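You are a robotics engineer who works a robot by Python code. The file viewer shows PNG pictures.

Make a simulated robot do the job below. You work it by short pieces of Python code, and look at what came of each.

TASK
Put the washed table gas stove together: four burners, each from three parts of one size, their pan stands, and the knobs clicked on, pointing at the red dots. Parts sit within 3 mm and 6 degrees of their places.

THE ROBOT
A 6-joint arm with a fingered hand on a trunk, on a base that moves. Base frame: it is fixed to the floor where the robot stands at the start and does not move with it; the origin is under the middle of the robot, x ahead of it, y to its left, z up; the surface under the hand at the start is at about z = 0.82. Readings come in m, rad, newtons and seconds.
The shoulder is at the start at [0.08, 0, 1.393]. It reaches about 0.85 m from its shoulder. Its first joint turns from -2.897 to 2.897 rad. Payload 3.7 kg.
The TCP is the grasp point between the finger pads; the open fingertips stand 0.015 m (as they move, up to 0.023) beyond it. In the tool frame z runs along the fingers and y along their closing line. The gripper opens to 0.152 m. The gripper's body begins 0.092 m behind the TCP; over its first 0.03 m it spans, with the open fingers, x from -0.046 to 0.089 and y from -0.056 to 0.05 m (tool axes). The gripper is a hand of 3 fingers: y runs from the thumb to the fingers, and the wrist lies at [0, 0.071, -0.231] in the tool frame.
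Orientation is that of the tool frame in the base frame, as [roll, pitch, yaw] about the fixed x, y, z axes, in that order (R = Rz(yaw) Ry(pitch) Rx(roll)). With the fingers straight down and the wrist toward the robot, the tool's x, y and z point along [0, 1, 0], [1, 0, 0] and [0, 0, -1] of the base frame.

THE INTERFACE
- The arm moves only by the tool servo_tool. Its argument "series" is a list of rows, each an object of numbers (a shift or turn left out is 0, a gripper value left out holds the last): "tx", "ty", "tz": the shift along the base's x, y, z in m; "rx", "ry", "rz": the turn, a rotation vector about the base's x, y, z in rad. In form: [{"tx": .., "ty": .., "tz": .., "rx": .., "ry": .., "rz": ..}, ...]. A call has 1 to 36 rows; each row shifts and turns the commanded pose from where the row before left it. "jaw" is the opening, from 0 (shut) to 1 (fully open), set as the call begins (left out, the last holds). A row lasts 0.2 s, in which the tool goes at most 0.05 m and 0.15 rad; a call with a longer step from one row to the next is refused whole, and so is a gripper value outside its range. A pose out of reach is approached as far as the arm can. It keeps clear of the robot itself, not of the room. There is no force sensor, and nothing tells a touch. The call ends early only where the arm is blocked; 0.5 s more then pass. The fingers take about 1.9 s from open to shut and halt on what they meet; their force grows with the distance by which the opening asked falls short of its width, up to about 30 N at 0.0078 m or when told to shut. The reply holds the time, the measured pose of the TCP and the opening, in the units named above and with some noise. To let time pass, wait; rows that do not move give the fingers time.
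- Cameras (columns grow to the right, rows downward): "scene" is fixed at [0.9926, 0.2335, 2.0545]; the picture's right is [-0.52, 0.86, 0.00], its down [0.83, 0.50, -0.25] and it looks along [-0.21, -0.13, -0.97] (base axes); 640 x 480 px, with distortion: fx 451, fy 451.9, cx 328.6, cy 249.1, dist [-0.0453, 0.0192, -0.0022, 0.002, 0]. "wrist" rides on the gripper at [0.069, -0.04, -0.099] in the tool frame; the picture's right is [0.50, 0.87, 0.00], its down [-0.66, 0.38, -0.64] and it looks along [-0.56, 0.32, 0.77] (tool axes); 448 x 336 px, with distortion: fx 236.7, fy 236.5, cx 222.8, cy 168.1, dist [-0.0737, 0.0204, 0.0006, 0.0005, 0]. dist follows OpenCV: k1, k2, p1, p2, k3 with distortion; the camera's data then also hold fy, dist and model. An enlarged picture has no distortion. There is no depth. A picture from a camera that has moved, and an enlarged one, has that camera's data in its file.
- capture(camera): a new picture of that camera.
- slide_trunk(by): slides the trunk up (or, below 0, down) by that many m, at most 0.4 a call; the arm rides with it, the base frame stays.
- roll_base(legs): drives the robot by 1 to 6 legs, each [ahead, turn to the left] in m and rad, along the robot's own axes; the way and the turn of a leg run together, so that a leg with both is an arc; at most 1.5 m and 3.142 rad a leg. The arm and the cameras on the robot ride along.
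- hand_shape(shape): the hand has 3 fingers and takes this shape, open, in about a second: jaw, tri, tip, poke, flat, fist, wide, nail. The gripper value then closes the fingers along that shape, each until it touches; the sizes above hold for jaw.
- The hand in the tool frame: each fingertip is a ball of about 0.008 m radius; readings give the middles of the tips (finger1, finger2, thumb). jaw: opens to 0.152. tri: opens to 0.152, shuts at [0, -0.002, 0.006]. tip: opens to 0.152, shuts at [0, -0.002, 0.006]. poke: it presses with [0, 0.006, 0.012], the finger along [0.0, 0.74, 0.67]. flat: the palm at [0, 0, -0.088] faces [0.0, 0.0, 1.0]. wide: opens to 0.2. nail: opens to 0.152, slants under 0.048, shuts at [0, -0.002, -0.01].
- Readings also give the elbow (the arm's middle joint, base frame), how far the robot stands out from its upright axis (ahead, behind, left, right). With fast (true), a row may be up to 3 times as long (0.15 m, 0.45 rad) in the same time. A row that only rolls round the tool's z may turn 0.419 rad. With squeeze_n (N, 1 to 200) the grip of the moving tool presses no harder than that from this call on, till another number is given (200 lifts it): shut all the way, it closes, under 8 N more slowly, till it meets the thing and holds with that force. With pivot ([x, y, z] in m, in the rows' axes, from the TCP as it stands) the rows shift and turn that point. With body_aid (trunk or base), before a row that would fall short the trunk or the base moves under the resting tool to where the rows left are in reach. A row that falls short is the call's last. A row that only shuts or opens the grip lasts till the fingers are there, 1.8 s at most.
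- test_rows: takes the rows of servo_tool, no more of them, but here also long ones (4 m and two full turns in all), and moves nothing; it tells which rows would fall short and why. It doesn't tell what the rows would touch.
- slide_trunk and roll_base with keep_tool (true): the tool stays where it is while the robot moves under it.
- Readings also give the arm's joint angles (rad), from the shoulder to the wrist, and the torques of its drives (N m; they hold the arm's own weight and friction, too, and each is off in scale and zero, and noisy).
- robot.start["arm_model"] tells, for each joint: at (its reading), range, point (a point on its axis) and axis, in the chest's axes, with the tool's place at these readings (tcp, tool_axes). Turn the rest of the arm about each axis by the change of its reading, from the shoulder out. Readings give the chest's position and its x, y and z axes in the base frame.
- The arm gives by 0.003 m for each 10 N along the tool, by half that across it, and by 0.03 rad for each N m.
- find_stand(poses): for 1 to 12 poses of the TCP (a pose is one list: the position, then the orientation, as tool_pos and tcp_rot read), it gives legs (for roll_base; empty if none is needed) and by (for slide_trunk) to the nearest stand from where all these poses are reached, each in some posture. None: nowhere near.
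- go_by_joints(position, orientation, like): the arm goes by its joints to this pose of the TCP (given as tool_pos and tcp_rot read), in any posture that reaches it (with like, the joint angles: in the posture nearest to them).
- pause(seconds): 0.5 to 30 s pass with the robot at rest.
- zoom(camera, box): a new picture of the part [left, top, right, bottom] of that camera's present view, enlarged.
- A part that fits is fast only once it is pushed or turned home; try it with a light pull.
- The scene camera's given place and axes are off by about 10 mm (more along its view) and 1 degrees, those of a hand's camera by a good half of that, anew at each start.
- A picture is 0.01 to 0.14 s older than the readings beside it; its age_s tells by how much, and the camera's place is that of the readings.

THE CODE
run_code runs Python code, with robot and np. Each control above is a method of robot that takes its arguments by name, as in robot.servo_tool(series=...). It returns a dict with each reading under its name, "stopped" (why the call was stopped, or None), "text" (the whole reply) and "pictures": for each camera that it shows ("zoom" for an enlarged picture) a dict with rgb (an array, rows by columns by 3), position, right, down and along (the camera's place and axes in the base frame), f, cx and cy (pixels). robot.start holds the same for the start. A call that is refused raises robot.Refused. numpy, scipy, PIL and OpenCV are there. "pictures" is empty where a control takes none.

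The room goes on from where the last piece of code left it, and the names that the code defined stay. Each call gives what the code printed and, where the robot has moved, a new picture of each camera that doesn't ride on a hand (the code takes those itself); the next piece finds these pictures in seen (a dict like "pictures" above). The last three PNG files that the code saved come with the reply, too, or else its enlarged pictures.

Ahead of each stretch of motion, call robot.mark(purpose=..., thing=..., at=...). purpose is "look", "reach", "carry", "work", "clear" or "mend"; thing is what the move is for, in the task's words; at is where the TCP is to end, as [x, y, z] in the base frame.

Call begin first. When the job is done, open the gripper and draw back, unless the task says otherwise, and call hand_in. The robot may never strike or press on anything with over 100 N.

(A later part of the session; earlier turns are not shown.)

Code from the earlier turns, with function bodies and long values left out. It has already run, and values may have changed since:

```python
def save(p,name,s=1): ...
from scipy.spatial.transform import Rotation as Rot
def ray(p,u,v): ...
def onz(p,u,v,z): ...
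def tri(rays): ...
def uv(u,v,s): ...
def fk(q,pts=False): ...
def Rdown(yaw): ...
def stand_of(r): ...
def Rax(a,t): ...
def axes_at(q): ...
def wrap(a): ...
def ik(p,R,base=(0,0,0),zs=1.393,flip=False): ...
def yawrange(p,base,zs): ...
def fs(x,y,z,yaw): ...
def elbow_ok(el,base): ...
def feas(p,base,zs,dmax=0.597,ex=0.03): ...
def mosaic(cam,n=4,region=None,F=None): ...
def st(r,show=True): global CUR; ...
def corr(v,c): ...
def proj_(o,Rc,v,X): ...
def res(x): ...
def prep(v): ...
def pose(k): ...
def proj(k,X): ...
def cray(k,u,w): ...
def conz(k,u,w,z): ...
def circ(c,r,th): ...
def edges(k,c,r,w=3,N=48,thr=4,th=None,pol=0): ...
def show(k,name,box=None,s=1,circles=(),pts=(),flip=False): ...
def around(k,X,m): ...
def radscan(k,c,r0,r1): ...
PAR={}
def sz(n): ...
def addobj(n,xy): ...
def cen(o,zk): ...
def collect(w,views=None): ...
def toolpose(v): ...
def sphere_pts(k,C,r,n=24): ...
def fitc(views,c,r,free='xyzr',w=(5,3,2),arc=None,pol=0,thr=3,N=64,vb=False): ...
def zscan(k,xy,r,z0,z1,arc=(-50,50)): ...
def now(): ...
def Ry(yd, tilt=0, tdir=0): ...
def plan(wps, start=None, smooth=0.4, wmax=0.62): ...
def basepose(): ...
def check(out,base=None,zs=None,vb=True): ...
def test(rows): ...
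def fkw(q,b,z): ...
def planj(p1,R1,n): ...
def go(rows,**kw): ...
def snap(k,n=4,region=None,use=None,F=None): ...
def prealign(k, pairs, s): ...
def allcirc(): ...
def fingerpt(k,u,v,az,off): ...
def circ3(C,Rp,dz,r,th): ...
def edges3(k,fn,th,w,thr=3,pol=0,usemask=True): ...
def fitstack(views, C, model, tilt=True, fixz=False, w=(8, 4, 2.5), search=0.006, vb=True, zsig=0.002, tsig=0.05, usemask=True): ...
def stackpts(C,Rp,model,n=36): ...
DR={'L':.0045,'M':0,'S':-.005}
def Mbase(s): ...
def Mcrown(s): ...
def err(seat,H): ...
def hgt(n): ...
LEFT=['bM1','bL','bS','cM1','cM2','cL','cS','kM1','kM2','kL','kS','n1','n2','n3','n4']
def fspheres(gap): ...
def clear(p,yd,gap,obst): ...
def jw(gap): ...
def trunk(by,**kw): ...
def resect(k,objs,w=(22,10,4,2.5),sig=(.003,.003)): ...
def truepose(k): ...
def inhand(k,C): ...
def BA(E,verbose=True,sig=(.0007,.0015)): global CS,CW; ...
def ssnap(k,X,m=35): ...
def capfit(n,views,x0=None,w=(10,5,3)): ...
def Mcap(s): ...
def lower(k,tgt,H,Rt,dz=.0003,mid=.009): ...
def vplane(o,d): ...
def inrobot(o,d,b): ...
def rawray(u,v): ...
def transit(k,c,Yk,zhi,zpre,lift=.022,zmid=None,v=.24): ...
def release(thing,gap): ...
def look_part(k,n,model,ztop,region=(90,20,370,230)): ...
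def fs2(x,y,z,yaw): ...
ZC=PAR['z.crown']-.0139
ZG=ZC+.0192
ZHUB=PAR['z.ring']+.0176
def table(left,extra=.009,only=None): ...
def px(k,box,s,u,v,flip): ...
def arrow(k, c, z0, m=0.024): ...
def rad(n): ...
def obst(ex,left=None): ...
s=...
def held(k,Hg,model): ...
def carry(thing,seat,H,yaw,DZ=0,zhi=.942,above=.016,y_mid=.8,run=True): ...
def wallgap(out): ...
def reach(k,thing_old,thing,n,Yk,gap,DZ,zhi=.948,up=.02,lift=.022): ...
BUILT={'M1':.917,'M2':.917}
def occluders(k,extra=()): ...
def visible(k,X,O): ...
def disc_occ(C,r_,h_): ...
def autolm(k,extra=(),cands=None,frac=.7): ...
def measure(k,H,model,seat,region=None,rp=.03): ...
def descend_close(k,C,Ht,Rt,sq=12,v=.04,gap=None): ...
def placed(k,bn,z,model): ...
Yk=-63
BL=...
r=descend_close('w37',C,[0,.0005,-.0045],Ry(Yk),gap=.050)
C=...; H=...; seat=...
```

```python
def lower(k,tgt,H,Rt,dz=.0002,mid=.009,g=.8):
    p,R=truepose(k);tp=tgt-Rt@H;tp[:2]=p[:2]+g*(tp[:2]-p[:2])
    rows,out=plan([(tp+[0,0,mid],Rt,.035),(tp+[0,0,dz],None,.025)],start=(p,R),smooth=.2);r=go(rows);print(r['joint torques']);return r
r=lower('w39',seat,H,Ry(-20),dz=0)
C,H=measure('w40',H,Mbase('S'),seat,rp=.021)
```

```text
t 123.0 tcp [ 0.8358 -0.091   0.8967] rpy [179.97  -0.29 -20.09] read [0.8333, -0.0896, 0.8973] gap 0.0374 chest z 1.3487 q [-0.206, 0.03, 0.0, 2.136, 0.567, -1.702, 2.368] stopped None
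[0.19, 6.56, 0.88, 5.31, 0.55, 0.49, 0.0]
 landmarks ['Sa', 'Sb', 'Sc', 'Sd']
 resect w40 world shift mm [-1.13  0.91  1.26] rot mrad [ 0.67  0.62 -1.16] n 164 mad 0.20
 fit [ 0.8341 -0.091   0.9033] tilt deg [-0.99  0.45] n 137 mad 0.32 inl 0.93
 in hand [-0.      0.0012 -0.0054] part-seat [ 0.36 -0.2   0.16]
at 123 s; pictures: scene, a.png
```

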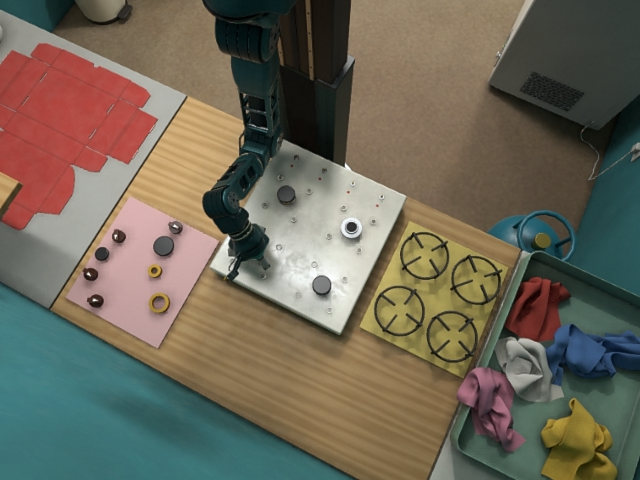

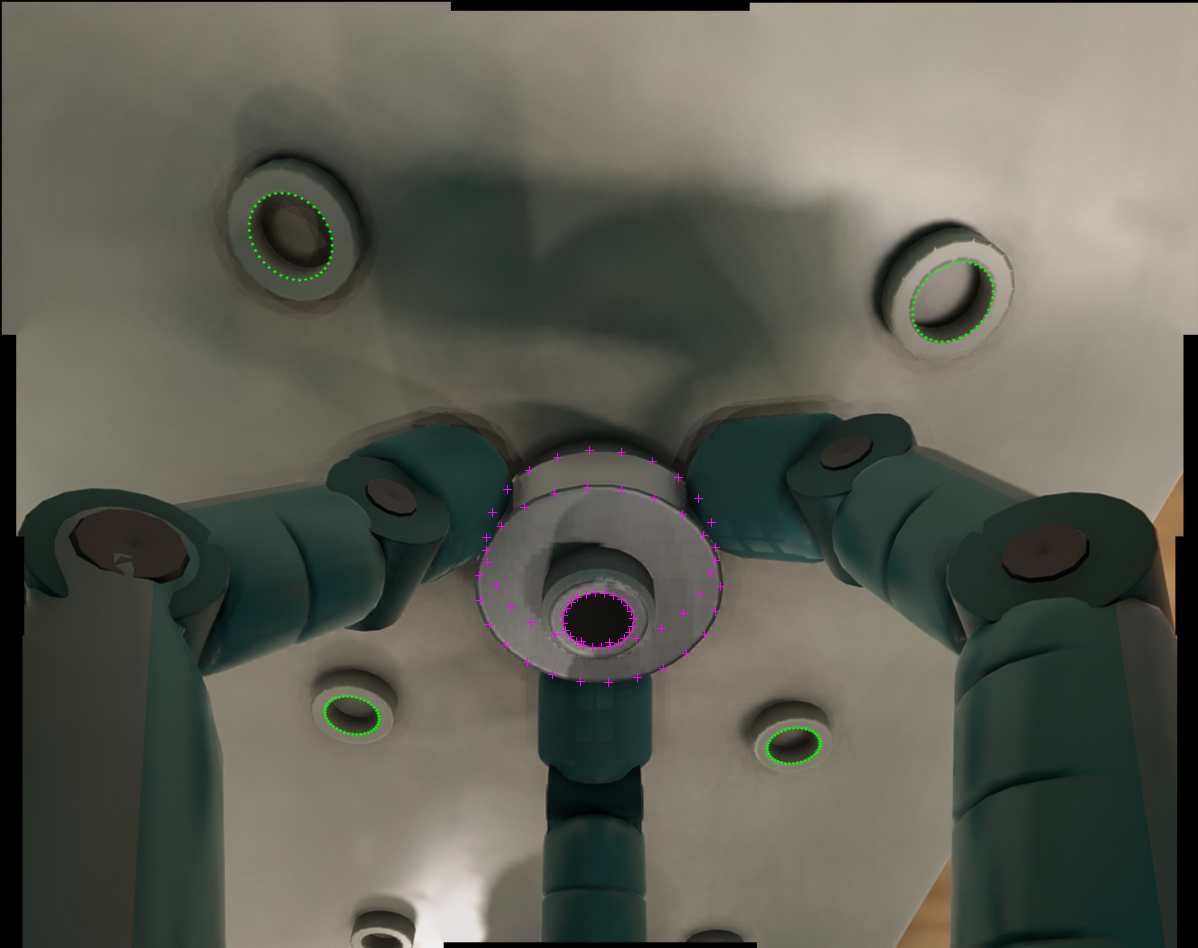

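```python
Yk=-60;BUILT['S']=.903
if reach('w40','small burner base','small burner ring','cS',Yk,.049,0,zhi=.938,up=.02,lift=.026):
    C=look_part('w41','cS',Mcrown('S'),PAR['z.crown'])
    BS=placed('s8','S',ZHUB,Mbase('S')[:2])
    h=inhand('w41',C)
    if np.hypot(*h[:2])<.004 and abs(h[2]-.0255)<.004:
        r=descend_close('w41',C,[0,.0005,.0058],Ry(Yk))
        H=held('w42',[0,.001,.0056],Mcrown('S'))
```

```text
rows 13 unreach [] min margin 0.17 dmax 0.510 elbow zmin 1.009 elbow ahead min 0.127 max dq 0.13 q end [ 0.3398  0.4538  0.      1.3956  0.5071 -1.3638  2.3289]
rows 1 unreach [] min margin 0.71 dmax 0.520 elbow zmin 1.056 elbow ahead min 0.249 max dq 0.00 q end [ 0.3398  0.4468  0.      1.3313  0.5156 -1.3015  2.2929]
TEST every row is in reach
fingertips at the last pose, as now bent (base frame): [[1.014, -0.347, 0.859], [0.992, -0.309, 0.859], [1.035, -0.309, 0.859]]
wall gap 0.1390882048785529
t 124.3 tcp [ 0.8357 -0.0907  0.897 ] rpy [-179.99   -0.33  -20.07] read [0.8333, -0.0895, 0.8976] gap 0.0502 chest z 1.3487 q [-0.206, 0.03, 0.0, 2.136, 0.567, -1.702, 2.368] stopped None
t 127.2 tcp [ 1.0169 -0.3216  0.8657] rpy [179.82   0.28 -60.03] read [1.0142, -0.3214, 0.863] gap 0.0514 chest z 1.3487 q [0.342, 0.45, 0.0, 1.393, 0.508, -1.361, 2.327] stopped None
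 fit [ 1.0165 -0.3209  0.8408] tilt deg [0. 0.] n 138 mad 0.12 inl 1.00
in hand [-0.0007 -0.0001  0.0249]
 fit [ 0.8339 -0.0908  0.9032] tilt deg [0. 0.] n 128 mad 0.13 inl 0.91
placed - axis [ 0.13 -0.01  0.  ]
rows 4 unreach [] min margin 0.64 dmax 0.520 elbow zmin 1.057 elbow ahead min 0.250 max dq 0.02 q end [ 0.3373  0.4501  0.      1.3314  0.5141 -1.3034  2.2968]
t 128.3 tcp [ 1.0162 -0.3208  0.8464] rpy [-179.73   -0.13  -60.07] read [1.0153, -0.3184, 0.8449] gap 0.0514 chest z 1.3487 q [0.34, 0.438, 0.0, 1.344, 0.517, -1.299, 2.292] stopped None
[0.52, 14.35, 0.82, 5.9, 0.62, 0.44, -0.01]
t 130.1 tcp [ 1.0159 -0.3208  0.8461] rpy [-179.73   -0.14  -60.09] read [1.015, -0.3185, 0.8447] gap 0.0334 chest z 1.3487 q [0.34, 0.436, 0.0, 1.344, 0.517, -1.299, 2.292] stopped None
[[0.02, 0.0123, 0.0053], [-0.0203, 0.0106, 0.0052], [-0.0003, -0.0231, 0.0047]] [0.26, 15.22, 0.64, 6.2, 0.61, 0.39, 0.05]
 fit [ 1.0158 -0.3213  0.8402] tilt deg [-0.22  0.61] n 119 mad 0.15 inl 0.99
in hand [0.0005 0.0004 0.006 ]
at 130 s; pictures: scene, a.png
```

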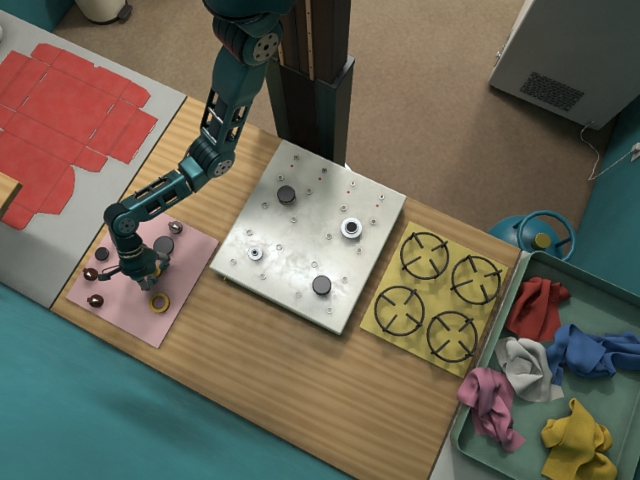

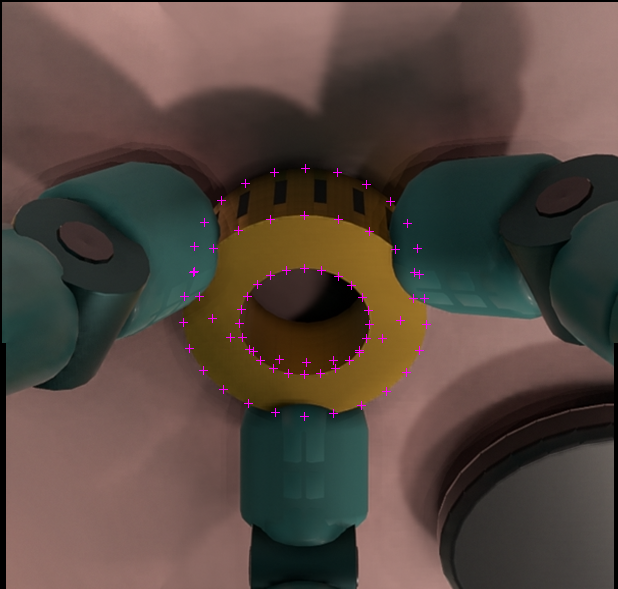

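```python
def ok_above(C,seat,H,H0): return np.hypot(*(C-seat)[:2])<.004 and .011<(C-seat)[2]<.021 and np.linalg.norm(H-H0)<.002
LEFT.remove('cS');seat=np.r_[.65*BS[:2]+.35*cen('S',0)[:2],ZHUB+.0068];H0=H
if carry('small burner ring',seat,H,-22,zhi=.938):
    C,H=measure('w43',H,Mcrown('S'),seat,rp=.02)
    if ok_above(C,seat,H,H0):
        r=lower('w43',seat,H,Ry(-22))
        C,H=measure('w44',H,Mcrown('S'),seat,rp=.02)
```

```text
rows 14 unreach [] min margin 0.15 dmax 0.518 elbow zmin 1.012 elbow ahead min 0.144 max dq 0.13 q end [-0.207   0.0886  0.      2.2225  0.5682 -1.8132  2.4757]
TEST every row is in reach
fingertips at the last pose, as now bent (base frame): [[0.846, -0.108, 0.926], [0.81, -0.093, 0.926], [0.841, -0.069, 0.926]]
t 133.4 tcp [ 0.8338 -0.0906  0.9315] rpy [-179.83    0.05  -21.81] read [0.8307, -0.0898, 0.9295] gap 0.0334 chest z 1.3487 q [-0.206, 0.079, 0.0, 2.222, 0.571, -1.803, 2.468] stopped None
 landmarks ['M1c', 'M1d', 'Sa', 'Sb', 'Sc', 'Sd']
 resect w43 world shift mm [0.14 0.78 0.09] rot mrad [-0.01  0.26 -0.92] n 244 mad 0.21
 fit [ 0.8343 -0.0901  0.9257] tilt deg [-0.46  0.52] n 121 mad 0.20 inl 0.95
 in hand [0.0005 0.0002 0.0059] part-seat [ 0.47  0.73 15.74]
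t 134.6 tcp [ 0.8327 -0.0925  0.916 ] rpy [179.81  -0.25 -21.82] read [0.8306, -0.0912, 0.9153] gap 0.0334 chest z 1.3487 q [-0.209, 0.049, 0.0, 2.192, 0.555, -1.752, 2.431] stopped None
[0.5, 7.33, 0.8, 5.36, 0.51, 0.42, 0.05]
 landmarks ['M1c', 'M1d', 'Sa', 'Sb', 'Sc', 'Sd']
 resect w44 world shift mm [0.39 1.3  0.25] rot mrad [ 0.91 -0.85 -1.15] n 272 mad 0.18
 fit [ 0.8335 -0.0915  0.9102] tilt deg [-0.76  0.32] n 118 mad 0.20 inl 0.95
 in hand [0.0005 0.0002 0.006 ] part-seat [-0.33 -0.66  0.25]
at 135 s; pictures: scene, a.png
```

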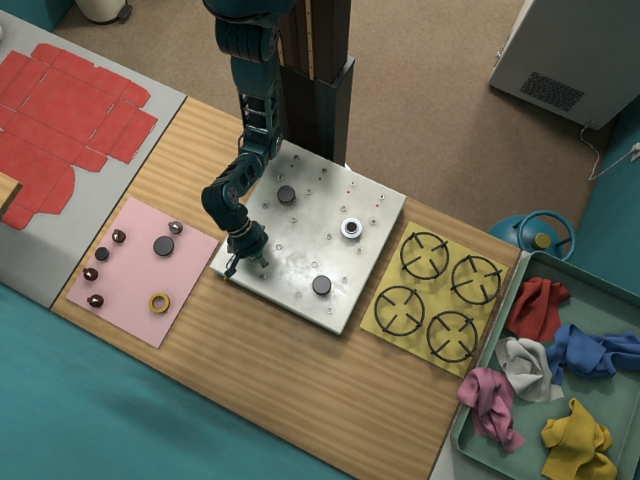

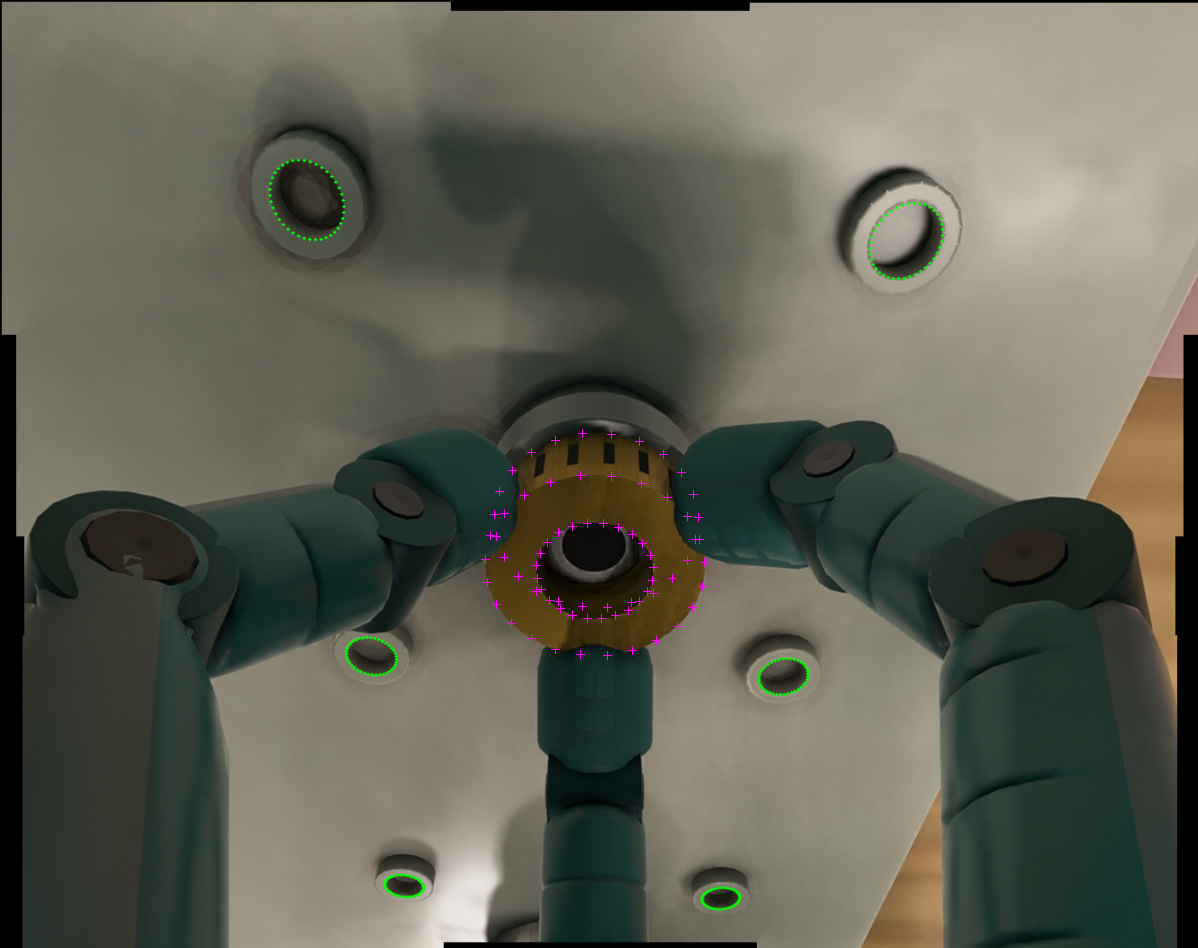

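```python
Yk=-42;BUILT['S']=.910;print(clear(cen('cL',ZG),Yk,.066,obst('cL')))
if reach('w44','small burner ring','large burner ring','cL',Yk,.066,0,zhi=.944,up=.02,lift=.024):
    C=look_part('w45','cL',Mcrown('L'),PAR['z.crown'])
    CRS=placed('s9','S',ZHUB+.0068,Mcrown('S')[:2])
    h=inhand('w45',C)
    if np.hypot(*h[:2])<.004 and abs(h[2]-.0255)<.004:
        r=descend_close('w45',C,[0,.0005,.0055],Ry(Yk))
        H=held('w46',[0,.001,.0056],Mcrown('L'))
```

```text
(0.0885796971910099, 'kL')
rows 13 unreach [] min margin 0.16 dmax 0.569 elbow zmin 1.010 elbow ahead min 0.134 max dq 0.18 q end [ 0.2034  0.6963  0.      0.9556  0.6027 -1.2882  2.0684]
rows 1 unreach [] min margin 0.79 dmax 0.578 elbow zmin 1.112 elbow ahead min 0.323 max dq 0.00 q end [ 0.2034  0.7051  0.      0.8624  0.6186 -1.2191  2.0175]
TEST every row is in reach
fingertips at the last pose, as now bent (base frame): [[1.088, -0.279, 0.859], [1.059, -0.251, 0.859], [1.096, -0.239, 0.859]]
wall gap 0.056567225884126326
t 136.0 tcp [ 0.8327 -0.0925  0.9164] rpy [179.8   -0.26 -21.8 ] read [0.8306, -0.0912, 0.9157] gap 0.0671 chest z 1.3487 q [-0.209, 0.051, 0.0, 2.192, 0.555, -1.754, 2.433] stopped None
t 138.9 tcp [ 1.0822 -0.2572  0.865 ] rpy [179.79   0.02 -42.18] read [1.0812, -0.2562, 0.8637] gap 0.0673 chest z 1.3487 q [0.202, 0.691, 0.0, 0.956, 0.599, -1.285, 2.07] stopped None
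 fit [ 1.0814 -0.2567  0.8398] tilt deg [-0. -0.] n 138 mad 0.20 inl 0.99
in hand [-0.0009  0.      0.0252]
 fit [ 0.8331 -0.0915  0.91  ] tilt deg [-0.  0.] n 120 mad 0.10 inl 0.96
placed - axis [-0.64 -0.68  0.  ]
rows 4 unreach [] min margin 0.72 dmax 0.577 elbow zmin 1.109 elbow ahead min 0.321 max dq 0.03 q end [ 0.2022  0.7014  0.      0.8705  0.6173 -1.222   2.0212]
t 140.2 tcp [ 1.0815 -0.2551  0.8455] rpy [-179.98    0.06  -41.96] read [1.0795, -0.2554, 0.8443] gap 0.0673 chest z 1.3487 q [0.204, 0.693, 0.0, 0.883, 0.618, -1.223, 2.019] stopped None
[0.47, 17.84, 0.71, 5.35, 0.69, 0.34, 0.03]
t 141.7 tcp [ 1.0821 -0.256   0.8452] rpy [-179.97   -0.06  -41.92] read [1.0803, -0.2556, 0.8438] gap 0.0506 chest z 1.3487 q [0.204, 0.691, 0.0, 0.881, 0.62, -1.222, 2.019] stopped None
[[0.0284, 0.0156, 0.0061], [-0.028, 0.0161, 0.0059], [0.0, -0.0315, 0.0063]] [0.51, 18.75, 0.91, 5.76, 0.76, 0.25, 0.05]
 fit [ 1.0823 -0.2566  0.8397] tilt deg [-0.21  0.04] n 128 mad 0.24 inl 0.97
in hand [0.0006 0.0004 0.0055]
at 142 s; pictures: scene, a.png
```

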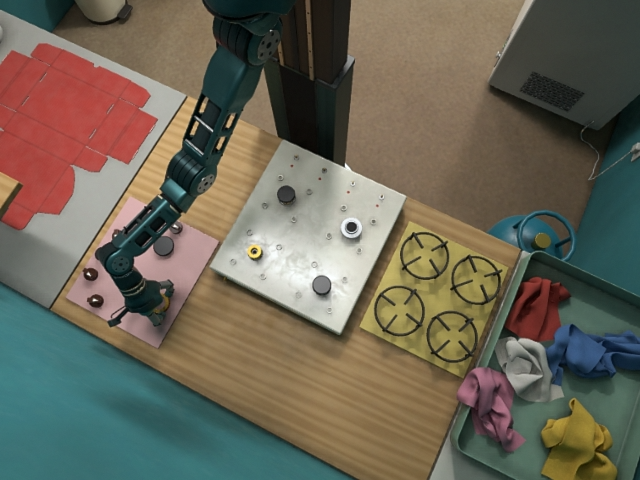

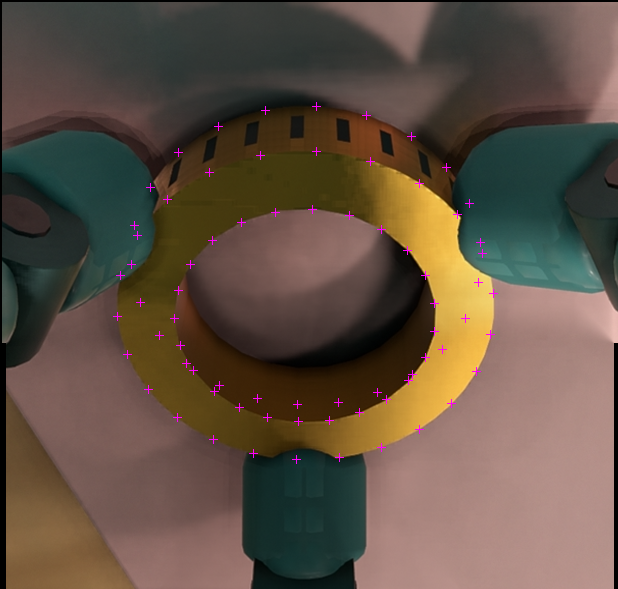

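```python
LEFT.remove('cL');seat=np.r_[.6*BL[:2]+.4*cen('L',0)[:2],ZHUB+.0068];H0=H
if carry('large burner ring',seat,H,3,zhi=.952):
    C,H=measure('w47',H,Mcrown('L'),seat,rp=.028)
    if ok_above(C,seat,H,H0):
        r=lower('w47',seat,H,Ry(3))
        C,H=measure('w48',H,Mcrown('L'),seat,rp=.028)
table(LEFT,only=['kL','kS'])
```

```text
rows 19 unreach [] min margin 0.13 dmax 0.577 elbow zmin 1.010 elbow ahead min 0.103 max dq 0.19 q end [-1.1232  0.0563  0.      2.2615  0.2962 -1.6705  2.8022]
TEST every row is in reach
fingertips at the last pose, as now bent (base frame): [[0.666, 0.081, 0.924], [0.61, 0.078, 0.925], [0.635, 0.127, 0.925]]
t 145.8 tcp [0.6385 0.0937 0.9311] rpy [-179.94    0.06    2.85] read [0.6372, 0.0945, 0.9301] gap 0.0504 chest z 1.3487 q [-1.127, 0.049, 0.0, 2.262, 0.293, -1.66, 2.805] stopped None
 landmarks ['Lc', 'Ld', 'M1b', 'd2', 'd4']
 resect w47 world shift mm [-0.48  1.6   0.32] rot mrad [0.62 0.34 0.66] n 202 mad 0.16
 fit [0.6388 0.0954 0.9259] tilt deg [-0.36 -0.14] n 131 mad 0.25 inl 0.98
 in hand [ 0.0008 -0.0001  0.0055] part-seat [-0.56  0.67 15.95]
t 147.1 tcp [0.6372 0.0943 0.9166] rpy [-179.79    0.13    2.96] read [0.6371, 0.0948, 0.9151] gap 0.0504 chest z 1.3487 q [-1.127, 0.019, 0.0, 2.227, 0.293, -1.597, 2.786] stopped None
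[0.25, 6.8, 0.79, 5.52, 0.42, 0.54, 0.1]
 landmarks ['La', 'Lc', 'Ld', 'd2', 'd4']
 resect w48 world shift mm [ 0.81  0.44 -0.59] rot mrad [-0.3  -0.72 -0.54] n 220 mad 0.13
 fit [0.6388 0.0948 0.9104] tilt deg [-0.3  -0.05] n 125 mad 0.24 inl 0.98
 in hand [ 0.0007 -0.      0.0056] part-seat [-0.58  0.02  0.44]
     -105 -100  -95  -90  -85  -80  -75  -70  -65  -60  -55  -50  -45  -40  -35  -30  -25  -20  -15  -10   -5    0    5   10
  kL   14   18   21   25   26   22   18   14   11    7    2   -2   -5   -6   -7   -8   -8   -7   -6   -6   -3    1    6   10
  kS    0   -2   -4   -4   -3   -2   -1    0    2   -2   -4   -6   -6   -5   -3    0    3    5    7   10   12   11    7    4
at 147 s; pictures: scene, a.png
```

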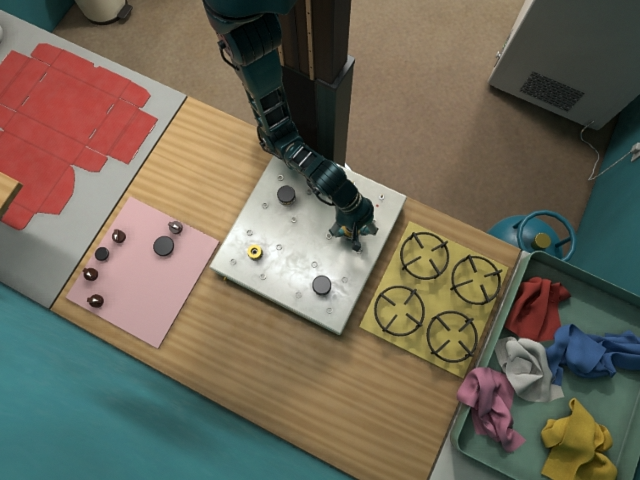

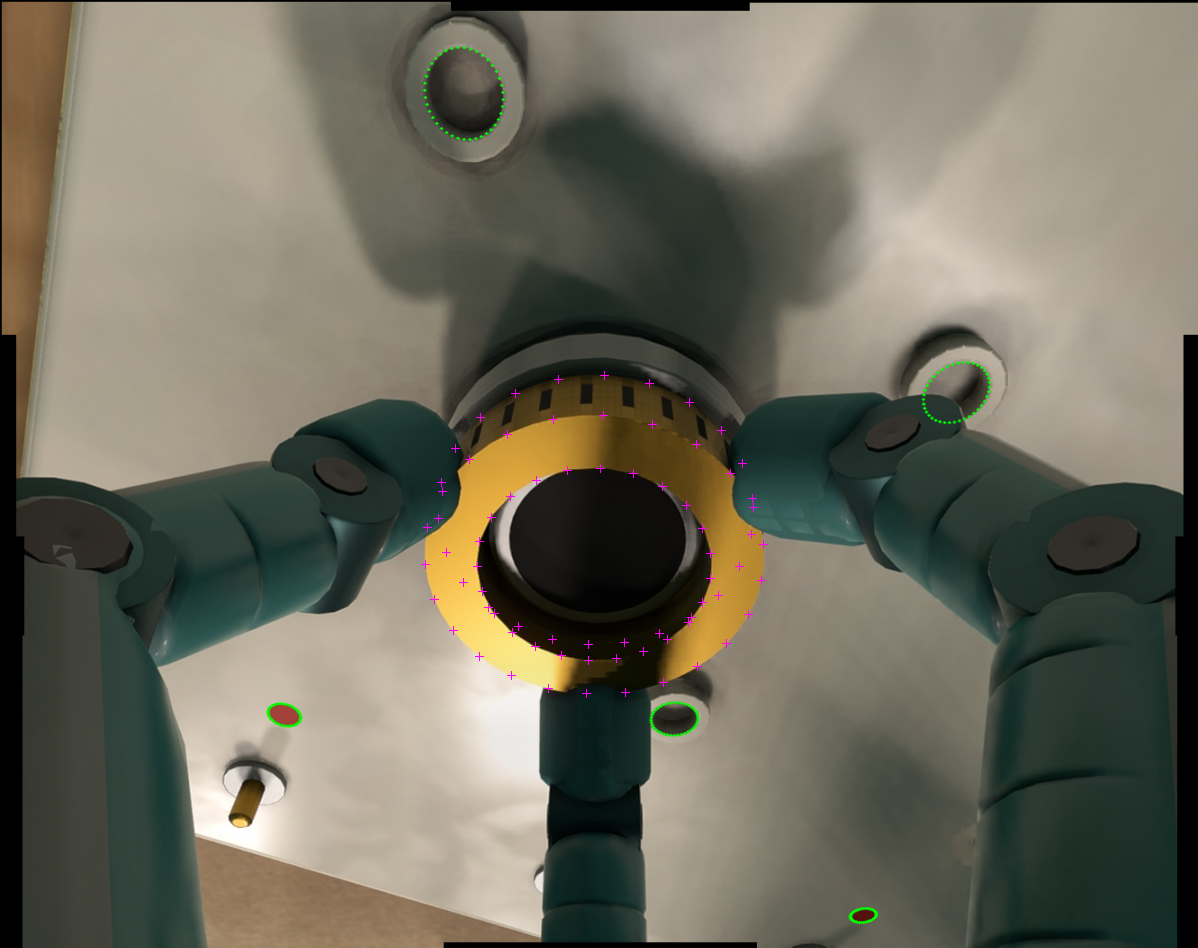

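```python
BUILT['L']=.910;STANDS={}
def world_obst(ex=()):
    O=[(n,cen(n,0),.025+DR[sz(n)],zt) for n,zt in BUILT.items() if n not in ex]
    O+=[('st'+n,c_,.069,zt) for n,(c_,zt) in STANDS.items() if 'st'+n not in ex]
    O+=[o for o in obst(None) if o[0] not in ex] if LEFT else []
    return O
def pathclear(out,gap,ex=(),part=None):
    S=fspheres(gap);S[0]=[S[0,0],.008,.0105];best=(9,None);O=world_obst(ex)
    L_=[np.array([r_*np.cos(a),r_*np.sin(a),z_,q_]) for a in np.radians([30,150,270]) for r_,z_,q_ in S]+list(part or [])
    L_=np.array(L_);Ra=Rax([0,0,1],np.radians(4.4));c0=np.array([.7025,.0007,0])
    for (p0,R0_),(p1,R1) in zip(out[:-1],out[1:]):
        for t in (0,.33,.67,1):
            X=(p0+L_[:,:3]@R0_.T)*(1-t)+(p1+L_[:,:3]@R1.T)*t
            for n,c,r_,zt in O:
                d=(np.hypot(np.clip(np.hypot(X[:,0]-c[0],X[:,1]-c[1])-r_,0,None),np.clip(X[:,2]-zt,0,None))-L_[:,3]).min()
                if d<best[0]: best=(round(d,4),n)
            if 'stove' not in ex:
                Yl=(X-c0)@Ra;d=(np.linalg.norm(np.clip(np.c_[abs(Yl[:,0])-.213,abs(Yl[:,1])-.199,Yl[:,2]-.883],0,None),axis=1)-L_[:,3]).min()
                if d<best[0]: best=(round(d,4),'stove')
    return best
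def reach(k,thing_old,thing,n,Yk,gap,DZ,zhi=.948,up=.02,lift=.022,ex=(),fm=.55):
    c=cen(n,0);zpre=ZG+up+DZ
    p,R=truepose(k);d=c[:2]-p[:2];D=np.linalg.norm(d);d/=D;y0=np.degrees(Rot.from_matrix(R).as_euler('xyz')[2])
    wps=[(p+[0,0,lift],None,.08),(np.r_[p[:2]+d*.04,max(zhi,p[2]+lift)],Ry(y0+.1*(Yk-y0)),.18)]
    if zpre>.93: wps+=[(np.r_[c[:2]-d*.04,zpre+.003],Ry(Yk),.24),(np.r_[c[:2],zpre],None,.15)]
    else: wps+=[(np.r_[p[:2]+d*D*fm,zhi],Ry(y0+(fm+.05)*(Yk-y0)),.24),(np.r_[c[:2]-d*.04,max(.912,zpre+.01)],Ry(Yk),.24),(np.r_[c[:2],zpre+.02],None,.15),(np.r_[c[:2],zpre],None,.08)]
    rows,out=plan(wps,start=(p,R));check(out);check([(cen(n,ZG),Ry(Yk))]*2,zs=basepose()[1]-DZ);t_=test(rows);wg=wallgap(out);pc=pathclear(out[3:],gap,ex=(n,)+tuple(ex));print('wall gap',wg,'path',pc)
    if 'every row' not in t_['text'] or wg<.004 or pc[0]<.005: return False
    release(thing_old,gap)
    robot.mark(purpose='reach',thing=thing,at=[float(c[0]),float(c[1]),float(ZG)])
    go(rows)
    if DZ: trunk(-DZ)
    return True
Yk=-75
if reach('w48','large burner ring','large burner cap','kL',Yk,.069,0,zhi=.948,up=.02,lift=.024):
    C=look_part('w49','kL',Mcap('L'),ZC+.0127)
    CRL=placed('s10','L',ZHUB+.0068,Mcrown('L')[:2])
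```

```text
rows 18 unreach [] min margin 0.06 dmax 0.448 elbow zmin 1.006 elbow ahead min 0.086 max dq 0.18 q end [ 0.4166  0.2402  0.      1.7322  0.4045 -1.3973  2.5433]
rows 1 unreach [] min margin 0.49 dmax 0.460 elbow zmin 1.024 elbow ahead min 0.181 max dq 0.00 q end [ 0.4166  0.2267  0.      1.6738  0.4105 -1.3313  2.5142]
TEST every row is in reach
fingertips at the last pose, as now bent (base frame): [[0.935, -0.374, 0.858], [0.921, -0.321, 0.858], [0.974, -0.334, 0.858]]
wall gap 0.22714370641440007 path (0.0136, 'L')
t 148.6 tcp [0.6372 0.0943 0.9165] rpy [-179.79    0.15    2.97] read [0.6371, 0.0948, 0.915] gap 0.0699 chest z 1.3487 q [-1.126, 0.019, 0.0, 2.225, 0.295, -1.597, 2.784] stopped None
t 152.5 tcp [ 0.945  -0.3442  0.8659] rpy [179.67   0.1  -74.97] read [0.9435, -0.3434, 0.865] gap 0.0705 chest z 1.3487 q [0.417, 0.241, 0.0, 1.726, 0.401, -1.398, 2.541] stopped None
 fit [ 0.9438 -0.3423  0.8382] tilt deg [-0. -0.] n 87 mad 0.45 inl 0.91
in hand [-0.002   0.0004  0.0278]
 fit [0.6388 0.0951 0.91  ] tilt deg [-0.  0.] n 116 mad 0.14 inl 0.91
placed - axis [-0.01  0.3   0.  ]
at 153 s; pictures: scene, a.png
```

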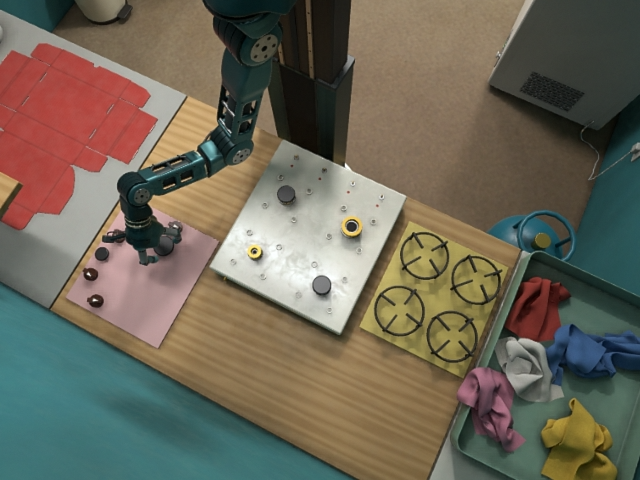

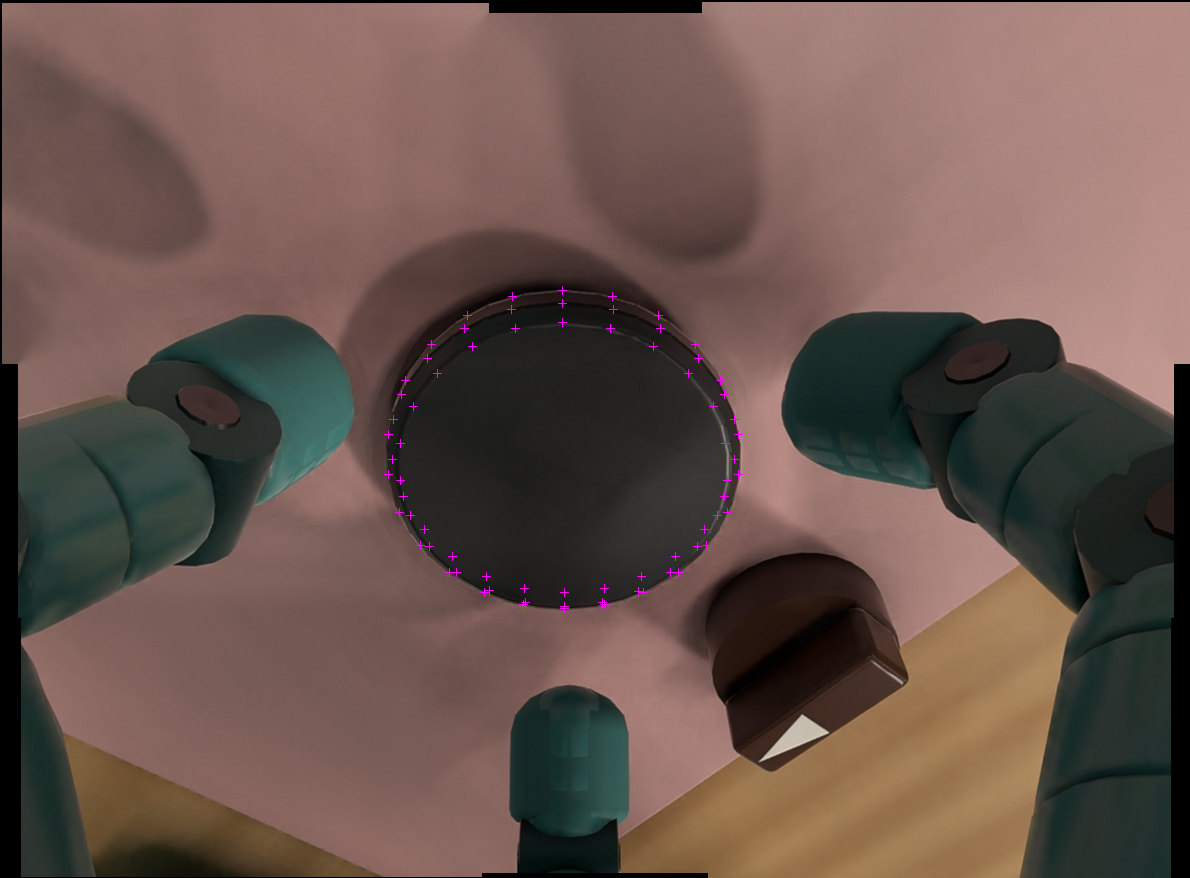

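```python
r=descend_close('w49',C,[0,.0003,.0068],Ry(Yk))
H=held('w50',[0,.001,.0066],Mcap('L'))
```

```text
rows 4 unreach [] min margin 0.46 dmax 0.460 elbow zmin 1.024 elbow ahead min 0.181 max dq 0.03 q end [ 0.4147  0.2264  0.      1.6739  0.4094 -1.3303  2.5158]
t 153.6 tcp [ 0.9434 -0.3416  0.8444] rpy [-179.84    0.17  -75.01] read [0.9428, -0.3397, 0.843] gap 0.0705 chest z 1.3487 q [0.415, 0.216, 0.0, 1.677, 0.414, -1.325, 2.513] stopped None
[0.07, 9.81, 0.85, 5.34, 0.36, 0.47, 0.07]
t 155.3 tcp [ 0.9433 -0.3419  0.844 ] rpy [-179.85    0.12  -75.01] read [0.9426, -0.3399, 0.8426] gap 0.0555 chest z 1.3487 q [0.415, 0.216, 0.0, 1.677, 0.414, -1.323, 2.512] stopped None
[[0.0313, 0.0173, 0.0061], [-0.0283, 0.0173, 0.0064], [-0.0004, -0.0351, 0.0058]] [0.25, 9.76, 0.74, 5.17, 0.49, 0.38, 0.12]
 fit [ 0.9435 -0.3428  0.8377] tilt deg [-0.26 -0.11] n 70 mad 0.48 inl 0.81
in hand [0.001  0.     0.0064]
at 155 s; pictures: scene, a.png
```

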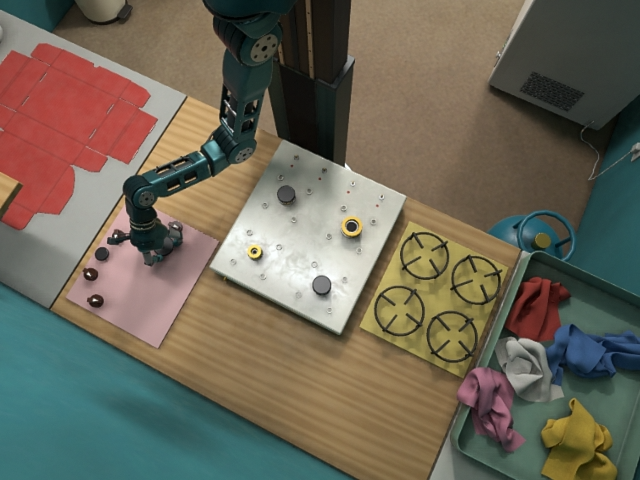

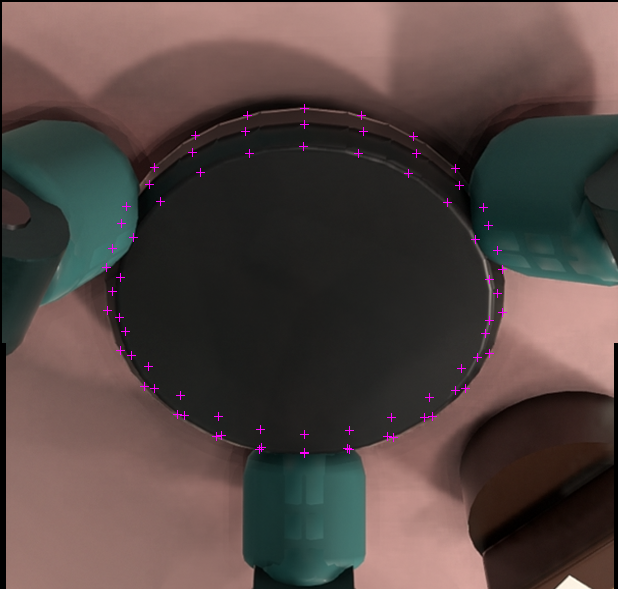

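```python
LEFT.remove('kL');seat=np.r_[.65*CRL[:2]+.35*cen('L',0)[:2],ZHUB+.0136];H0=H
if carry('large burner cap',seat,H,3,zhi=.948,above=.014):
    C,H=measure('w51',H,Mcap('L'),seat,rp=.03)
    if ok_above(C,seat,H,H0):
        r=lower('w51',seat,H,Ry(3),dz=0)
        C,H=measure('w52',H,Mcap('L'),seat,rp=.03)
```

```text
rows 19 unreach [] min margin 0.09 dmax 0.460 elbow zmin 1.006 elbow ahead min 0.090 max dq 0.17 q end [-1.1242  0.0664  0.      2.2753  0.2963 -1.6932  2.81  ]
TEST every row is in reach
fingertips at the last pose, as now bent (base frame): [[0.669, 0.08, 0.93], [0.609, 0.077, 0.93], [0.635, 0.131, 0.93]]
t 159.6 tcp [0.6378 0.0968 0.9362] rpy [179.97  -0.17   3.07] read [0.6374, 0.0957, 0.9347] gap 0.0553 chest z 1.3487 q [-1.131, 0.063, 0.0, 2.271, 0.291, -1.682, 2.806] stopped None
 landmarks ['Lc', 'Ld', 'M1b', 'd2', 'd4']
 resect w51 world shift mm [ 0.68 -0.45  0.72] rot mrad [-0.47 -0.04  2.12] n 216 mad 0.17
 fit [0.6392 0.0964 0.9304] tilt deg [0.1  0.04] n 83 mad 0.60 inl 0.84
 in hand [ 0.0006 -0.0003  0.0066] part-seat [ 0.4   1.42 13.58]
t 160.9 tcp [0.639  0.0957 0.9231] rpy [-179.99   -0.26    3.27] read [0.6369, 0.0938, 0.9221] gap 0.0557 chest z 1.3487 q [-1.129, 0.033, 0.0, 2.244, 0.291, -1.63, 2.789] stopped None
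[0.45, 6.77, 0.71, 5.86, 0.31, 0.59, 0.07]
 landmarks ['La', 'Lc', 'M1b', 'd2', 'd4']
 resect w52 world shift mm [-0.76 -1.06  0.49] rot mrad [-0.73  1.2  -0.76] n 182 mad 0.12
 fit [0.6387 0.0949 0.917 ] tilt deg [0.09 0.1 ] n 84 mad 0.59 inl 0.79
 in hand [ 0.0006 -0.0003  0.0067] part-seat [-0.12 -0.08  0.23]
at 161 s; pictures: scene, a.png
```

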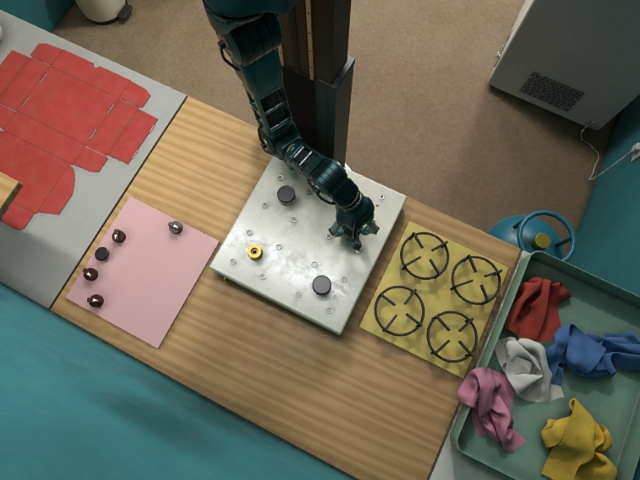

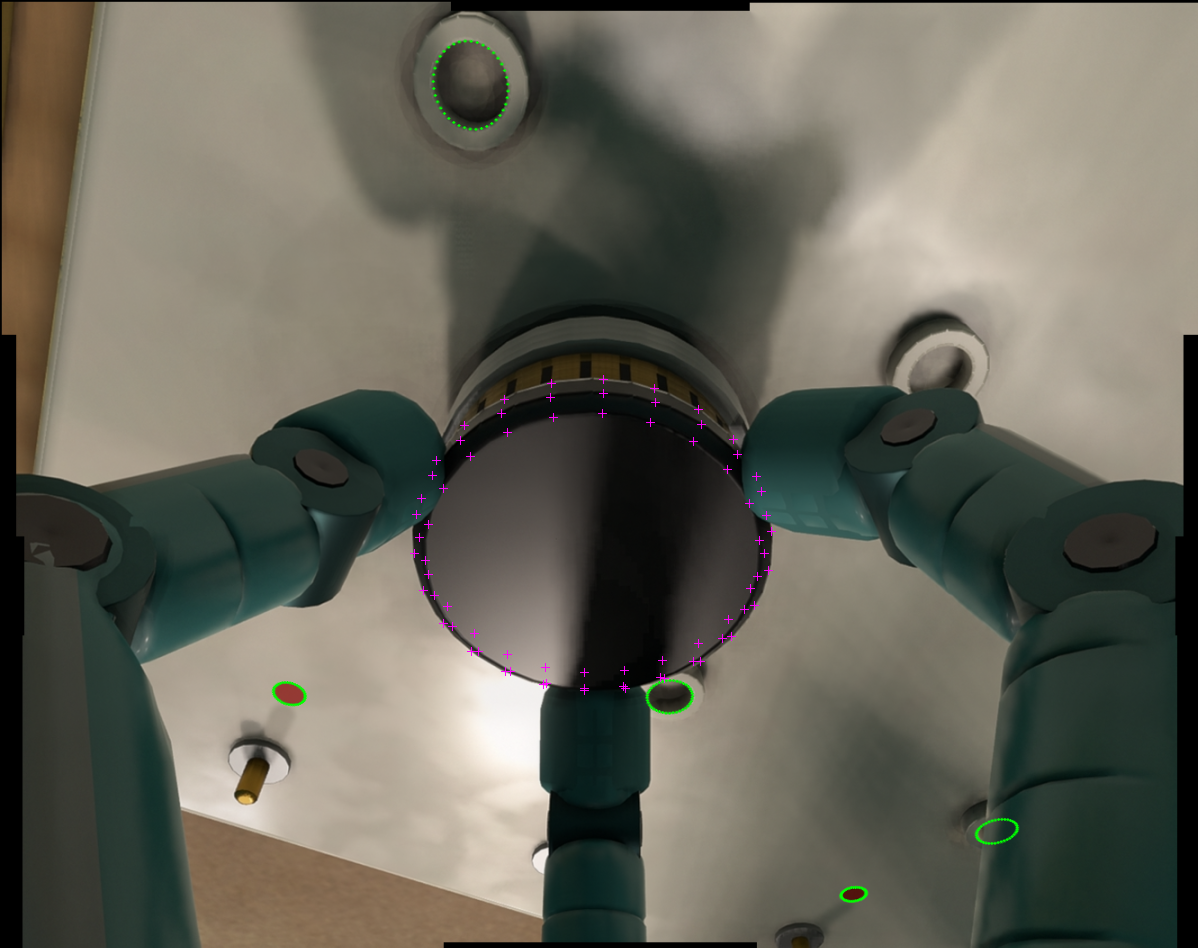

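```python
print('gap .0334',fingerpt('w42',565,196,np.radians(30),.011),fingerpt('w42',85,241,np.radians(-90),.011),'outer',fingerpt('w42',15,232,np.radians(-90),.010))
print('gap .0588',fingerpt('w28',937,375,np.radians(30),.011),fingerpt('w28',251,421,np.radians(-90),.011),'outer',fingerpt('w28',172,408,np.radians(-90),.010),fingerpt('w28',1019,360,np.radians(30),.010))
def fsph2(gap):
    rt=gap/2+.008;rd=.056+(gap-.067)*.36;rm=.063+(gap-.067)*.12;zd=-.014+(.067-gap)*.05
    K=[(rt+.001,.007,.0105),(rd,zd,.0105),(rm,-.046,.012)];S=[]
    for a,b_ in zip(K[:-1],K[1:]):
        for t in np.linspace(0,1,6): S.append(np.array(a)*(1-t)+np.array(b_)*t)
    return np.array(S)
_fs=fspheres;fspheres=fsph2
b,z=basepose()
for yd in range(-76,-14,3):
    zs_ok=[zs for zs in np.arange(1.35,1.1,-.01) if (s:=ik(cen('kS',ZG),Ry(yd),b,zs)) and s[3]<.601 and s[1]>.05]
    print(yd,[(round(1000*clear(cen('kS',ZG),yd,g,obst('kS'))[0],1),clear(cen('kS',ZG),yd,g,obst('kS'))[1]) for g in(.046,.049)],round(zs_ok[0],2) if zs_ok else None)
fspheres=_fs
```

```text
gap .0334 (0.0412, -0.0107) (0.0341, -0.0147) outer (0.0413, -0.0174)
gap .0588 (0.0546, -0.0124) (0.045, -0.014) outer (0.0526, -0.0167) (0.0622, -0.015)
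-76 [(0.5, 'n3'), (-0.4, 'n3')] 1.35
-73 [(1.0, 'n3'), (0.1, 'n3')] 1.35
-70 [(1.7, 'n3'), (0.8, 'n3')] 1.34
-67 [(2.5, 'n3'), (1.7, 'n3')] 1.33
-64 [(3.4, 'n2'), (2.7, 'n3')] 1.33
-61 [(1.3, 'n2'), (0.9, 'n2')] 1.32
-58 [(-0.6, 'n2'), (-1.1, 'n2')] 1.31
-55 [(-2.1, 'n2'), (-2.7, 'n2')] 1.31
-52 [(-3.3, 'n2'), (-3.8, 'n2')] 1.3
-49 [(-3.9, 'n2'), (-4.4, 'n2')] 1.29
-46 [(-4.0, 'n2'), (-4.6, 'n2')] 1.28
-43 [(-3.7, 'n2'), (-4.2, 'n2')] 1.27
-40 [(-2.8, 'n2'), (-3.4, 'n2')] 1.26
-37 [(-1.5, 'n2'), (-2.0, 'n2')] 1.25
-34 [(0.2, 'n2'), (-0.3, 'n2')] 1.23
-31 [(2.0, 'n2'), (1.4, 'n2')] 1.22
-28 [(3.2, 'n2'), (2.2, 'n2')] 1.2
-25 [(4.0, 'n2'), (3.1, 'n2')] 1.19
-22 [(5.0, 'n2'), (4.1, 'n2')] 1.17
-19 [(6.1, 'n2'), (5.3, 'n2')] 1.14
-16 [(7.4, 'n2'), (6.6, 'n2')] None
at 161 s; pictures: none, as the robot has not moved
```

```python
BUILT['L']=.917;Yk=-67
if reach('w52','large burner cap','small burner cap','kS',Yk,.066,.016,zhi=.950,up=.034,lift=.022,fm=.45):
    C=look_part('w53','kS',Mcap('S'),ZC+.0127)
    KL=placed('s11','L',ZHUB+.0136,Mcap('L')[1:])
```

```text
rows 21 unreach [] min margin 0.09 dmax 0.584 elbow zmin 1.006 elbow ahead min 0.095 max dq 0.22 q end [ 0.5931  0.837   0.      0.7889  0.592  -1.2406  2.0934]
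rows 1 unreach [] min margin 0.55 dmax 0.598 elbow zmin 1.141 elbow ahead min 0.316 max dq 0.00 q end [ 0.5931  0.8741  0.      0.5811  0.6336 -1.1008  1.9869]
TEST every row is in reach
fingertips at the last pose, as now bent (base frame): [[1.05, -0.516, 0.888], [1.027, -0.462, 0.888], [1.086, -0.468, 0.888]]
wall gap 0.11848240949787003 path (0.0115, 'L')
t 162.1 tcp [0.6388 0.0941 0.9243] rpy [179.99  -0.05   3.28] read [0.6368, 0.0938, 0.9226] gap 0.0666 chest z 1.3487 q [-1.129, 0.033, 0.0, 2.246, 0.291, -1.632, 2.791] stopped None
t 166.7 tcp [ 1.0533 -0.484   0.8951] rpy [179.99   0.29 -67.01] read [1.0525, -0.4824, 0.8929] gap 0.0674 chest z 1.3487 q [0.599, 0.831, 0.0, 0.792, 0.597, -1.243, 2.089] stopped None
t 167.6 trunk -> tcp [ 1.0566 -0.4819  0.8793] rpy [-179.99    0.31  -66.93] chest z 1.3362 stopped None
 fit [ 1.0567 -0.4814  0.8381] tilt deg [ 0. -0.] n 90 mad 0.48 inl 0.90
in hand [-0.0002 -0.0003  0.0412]
 fit [0.639  0.0951 0.9168] tilt deg [0. 0.] n 43 mad 0.10 inl 0.88
placed - axis [ 0.17  0.3  -0.  ]
at 168 s; pictures: scene, a.png
```

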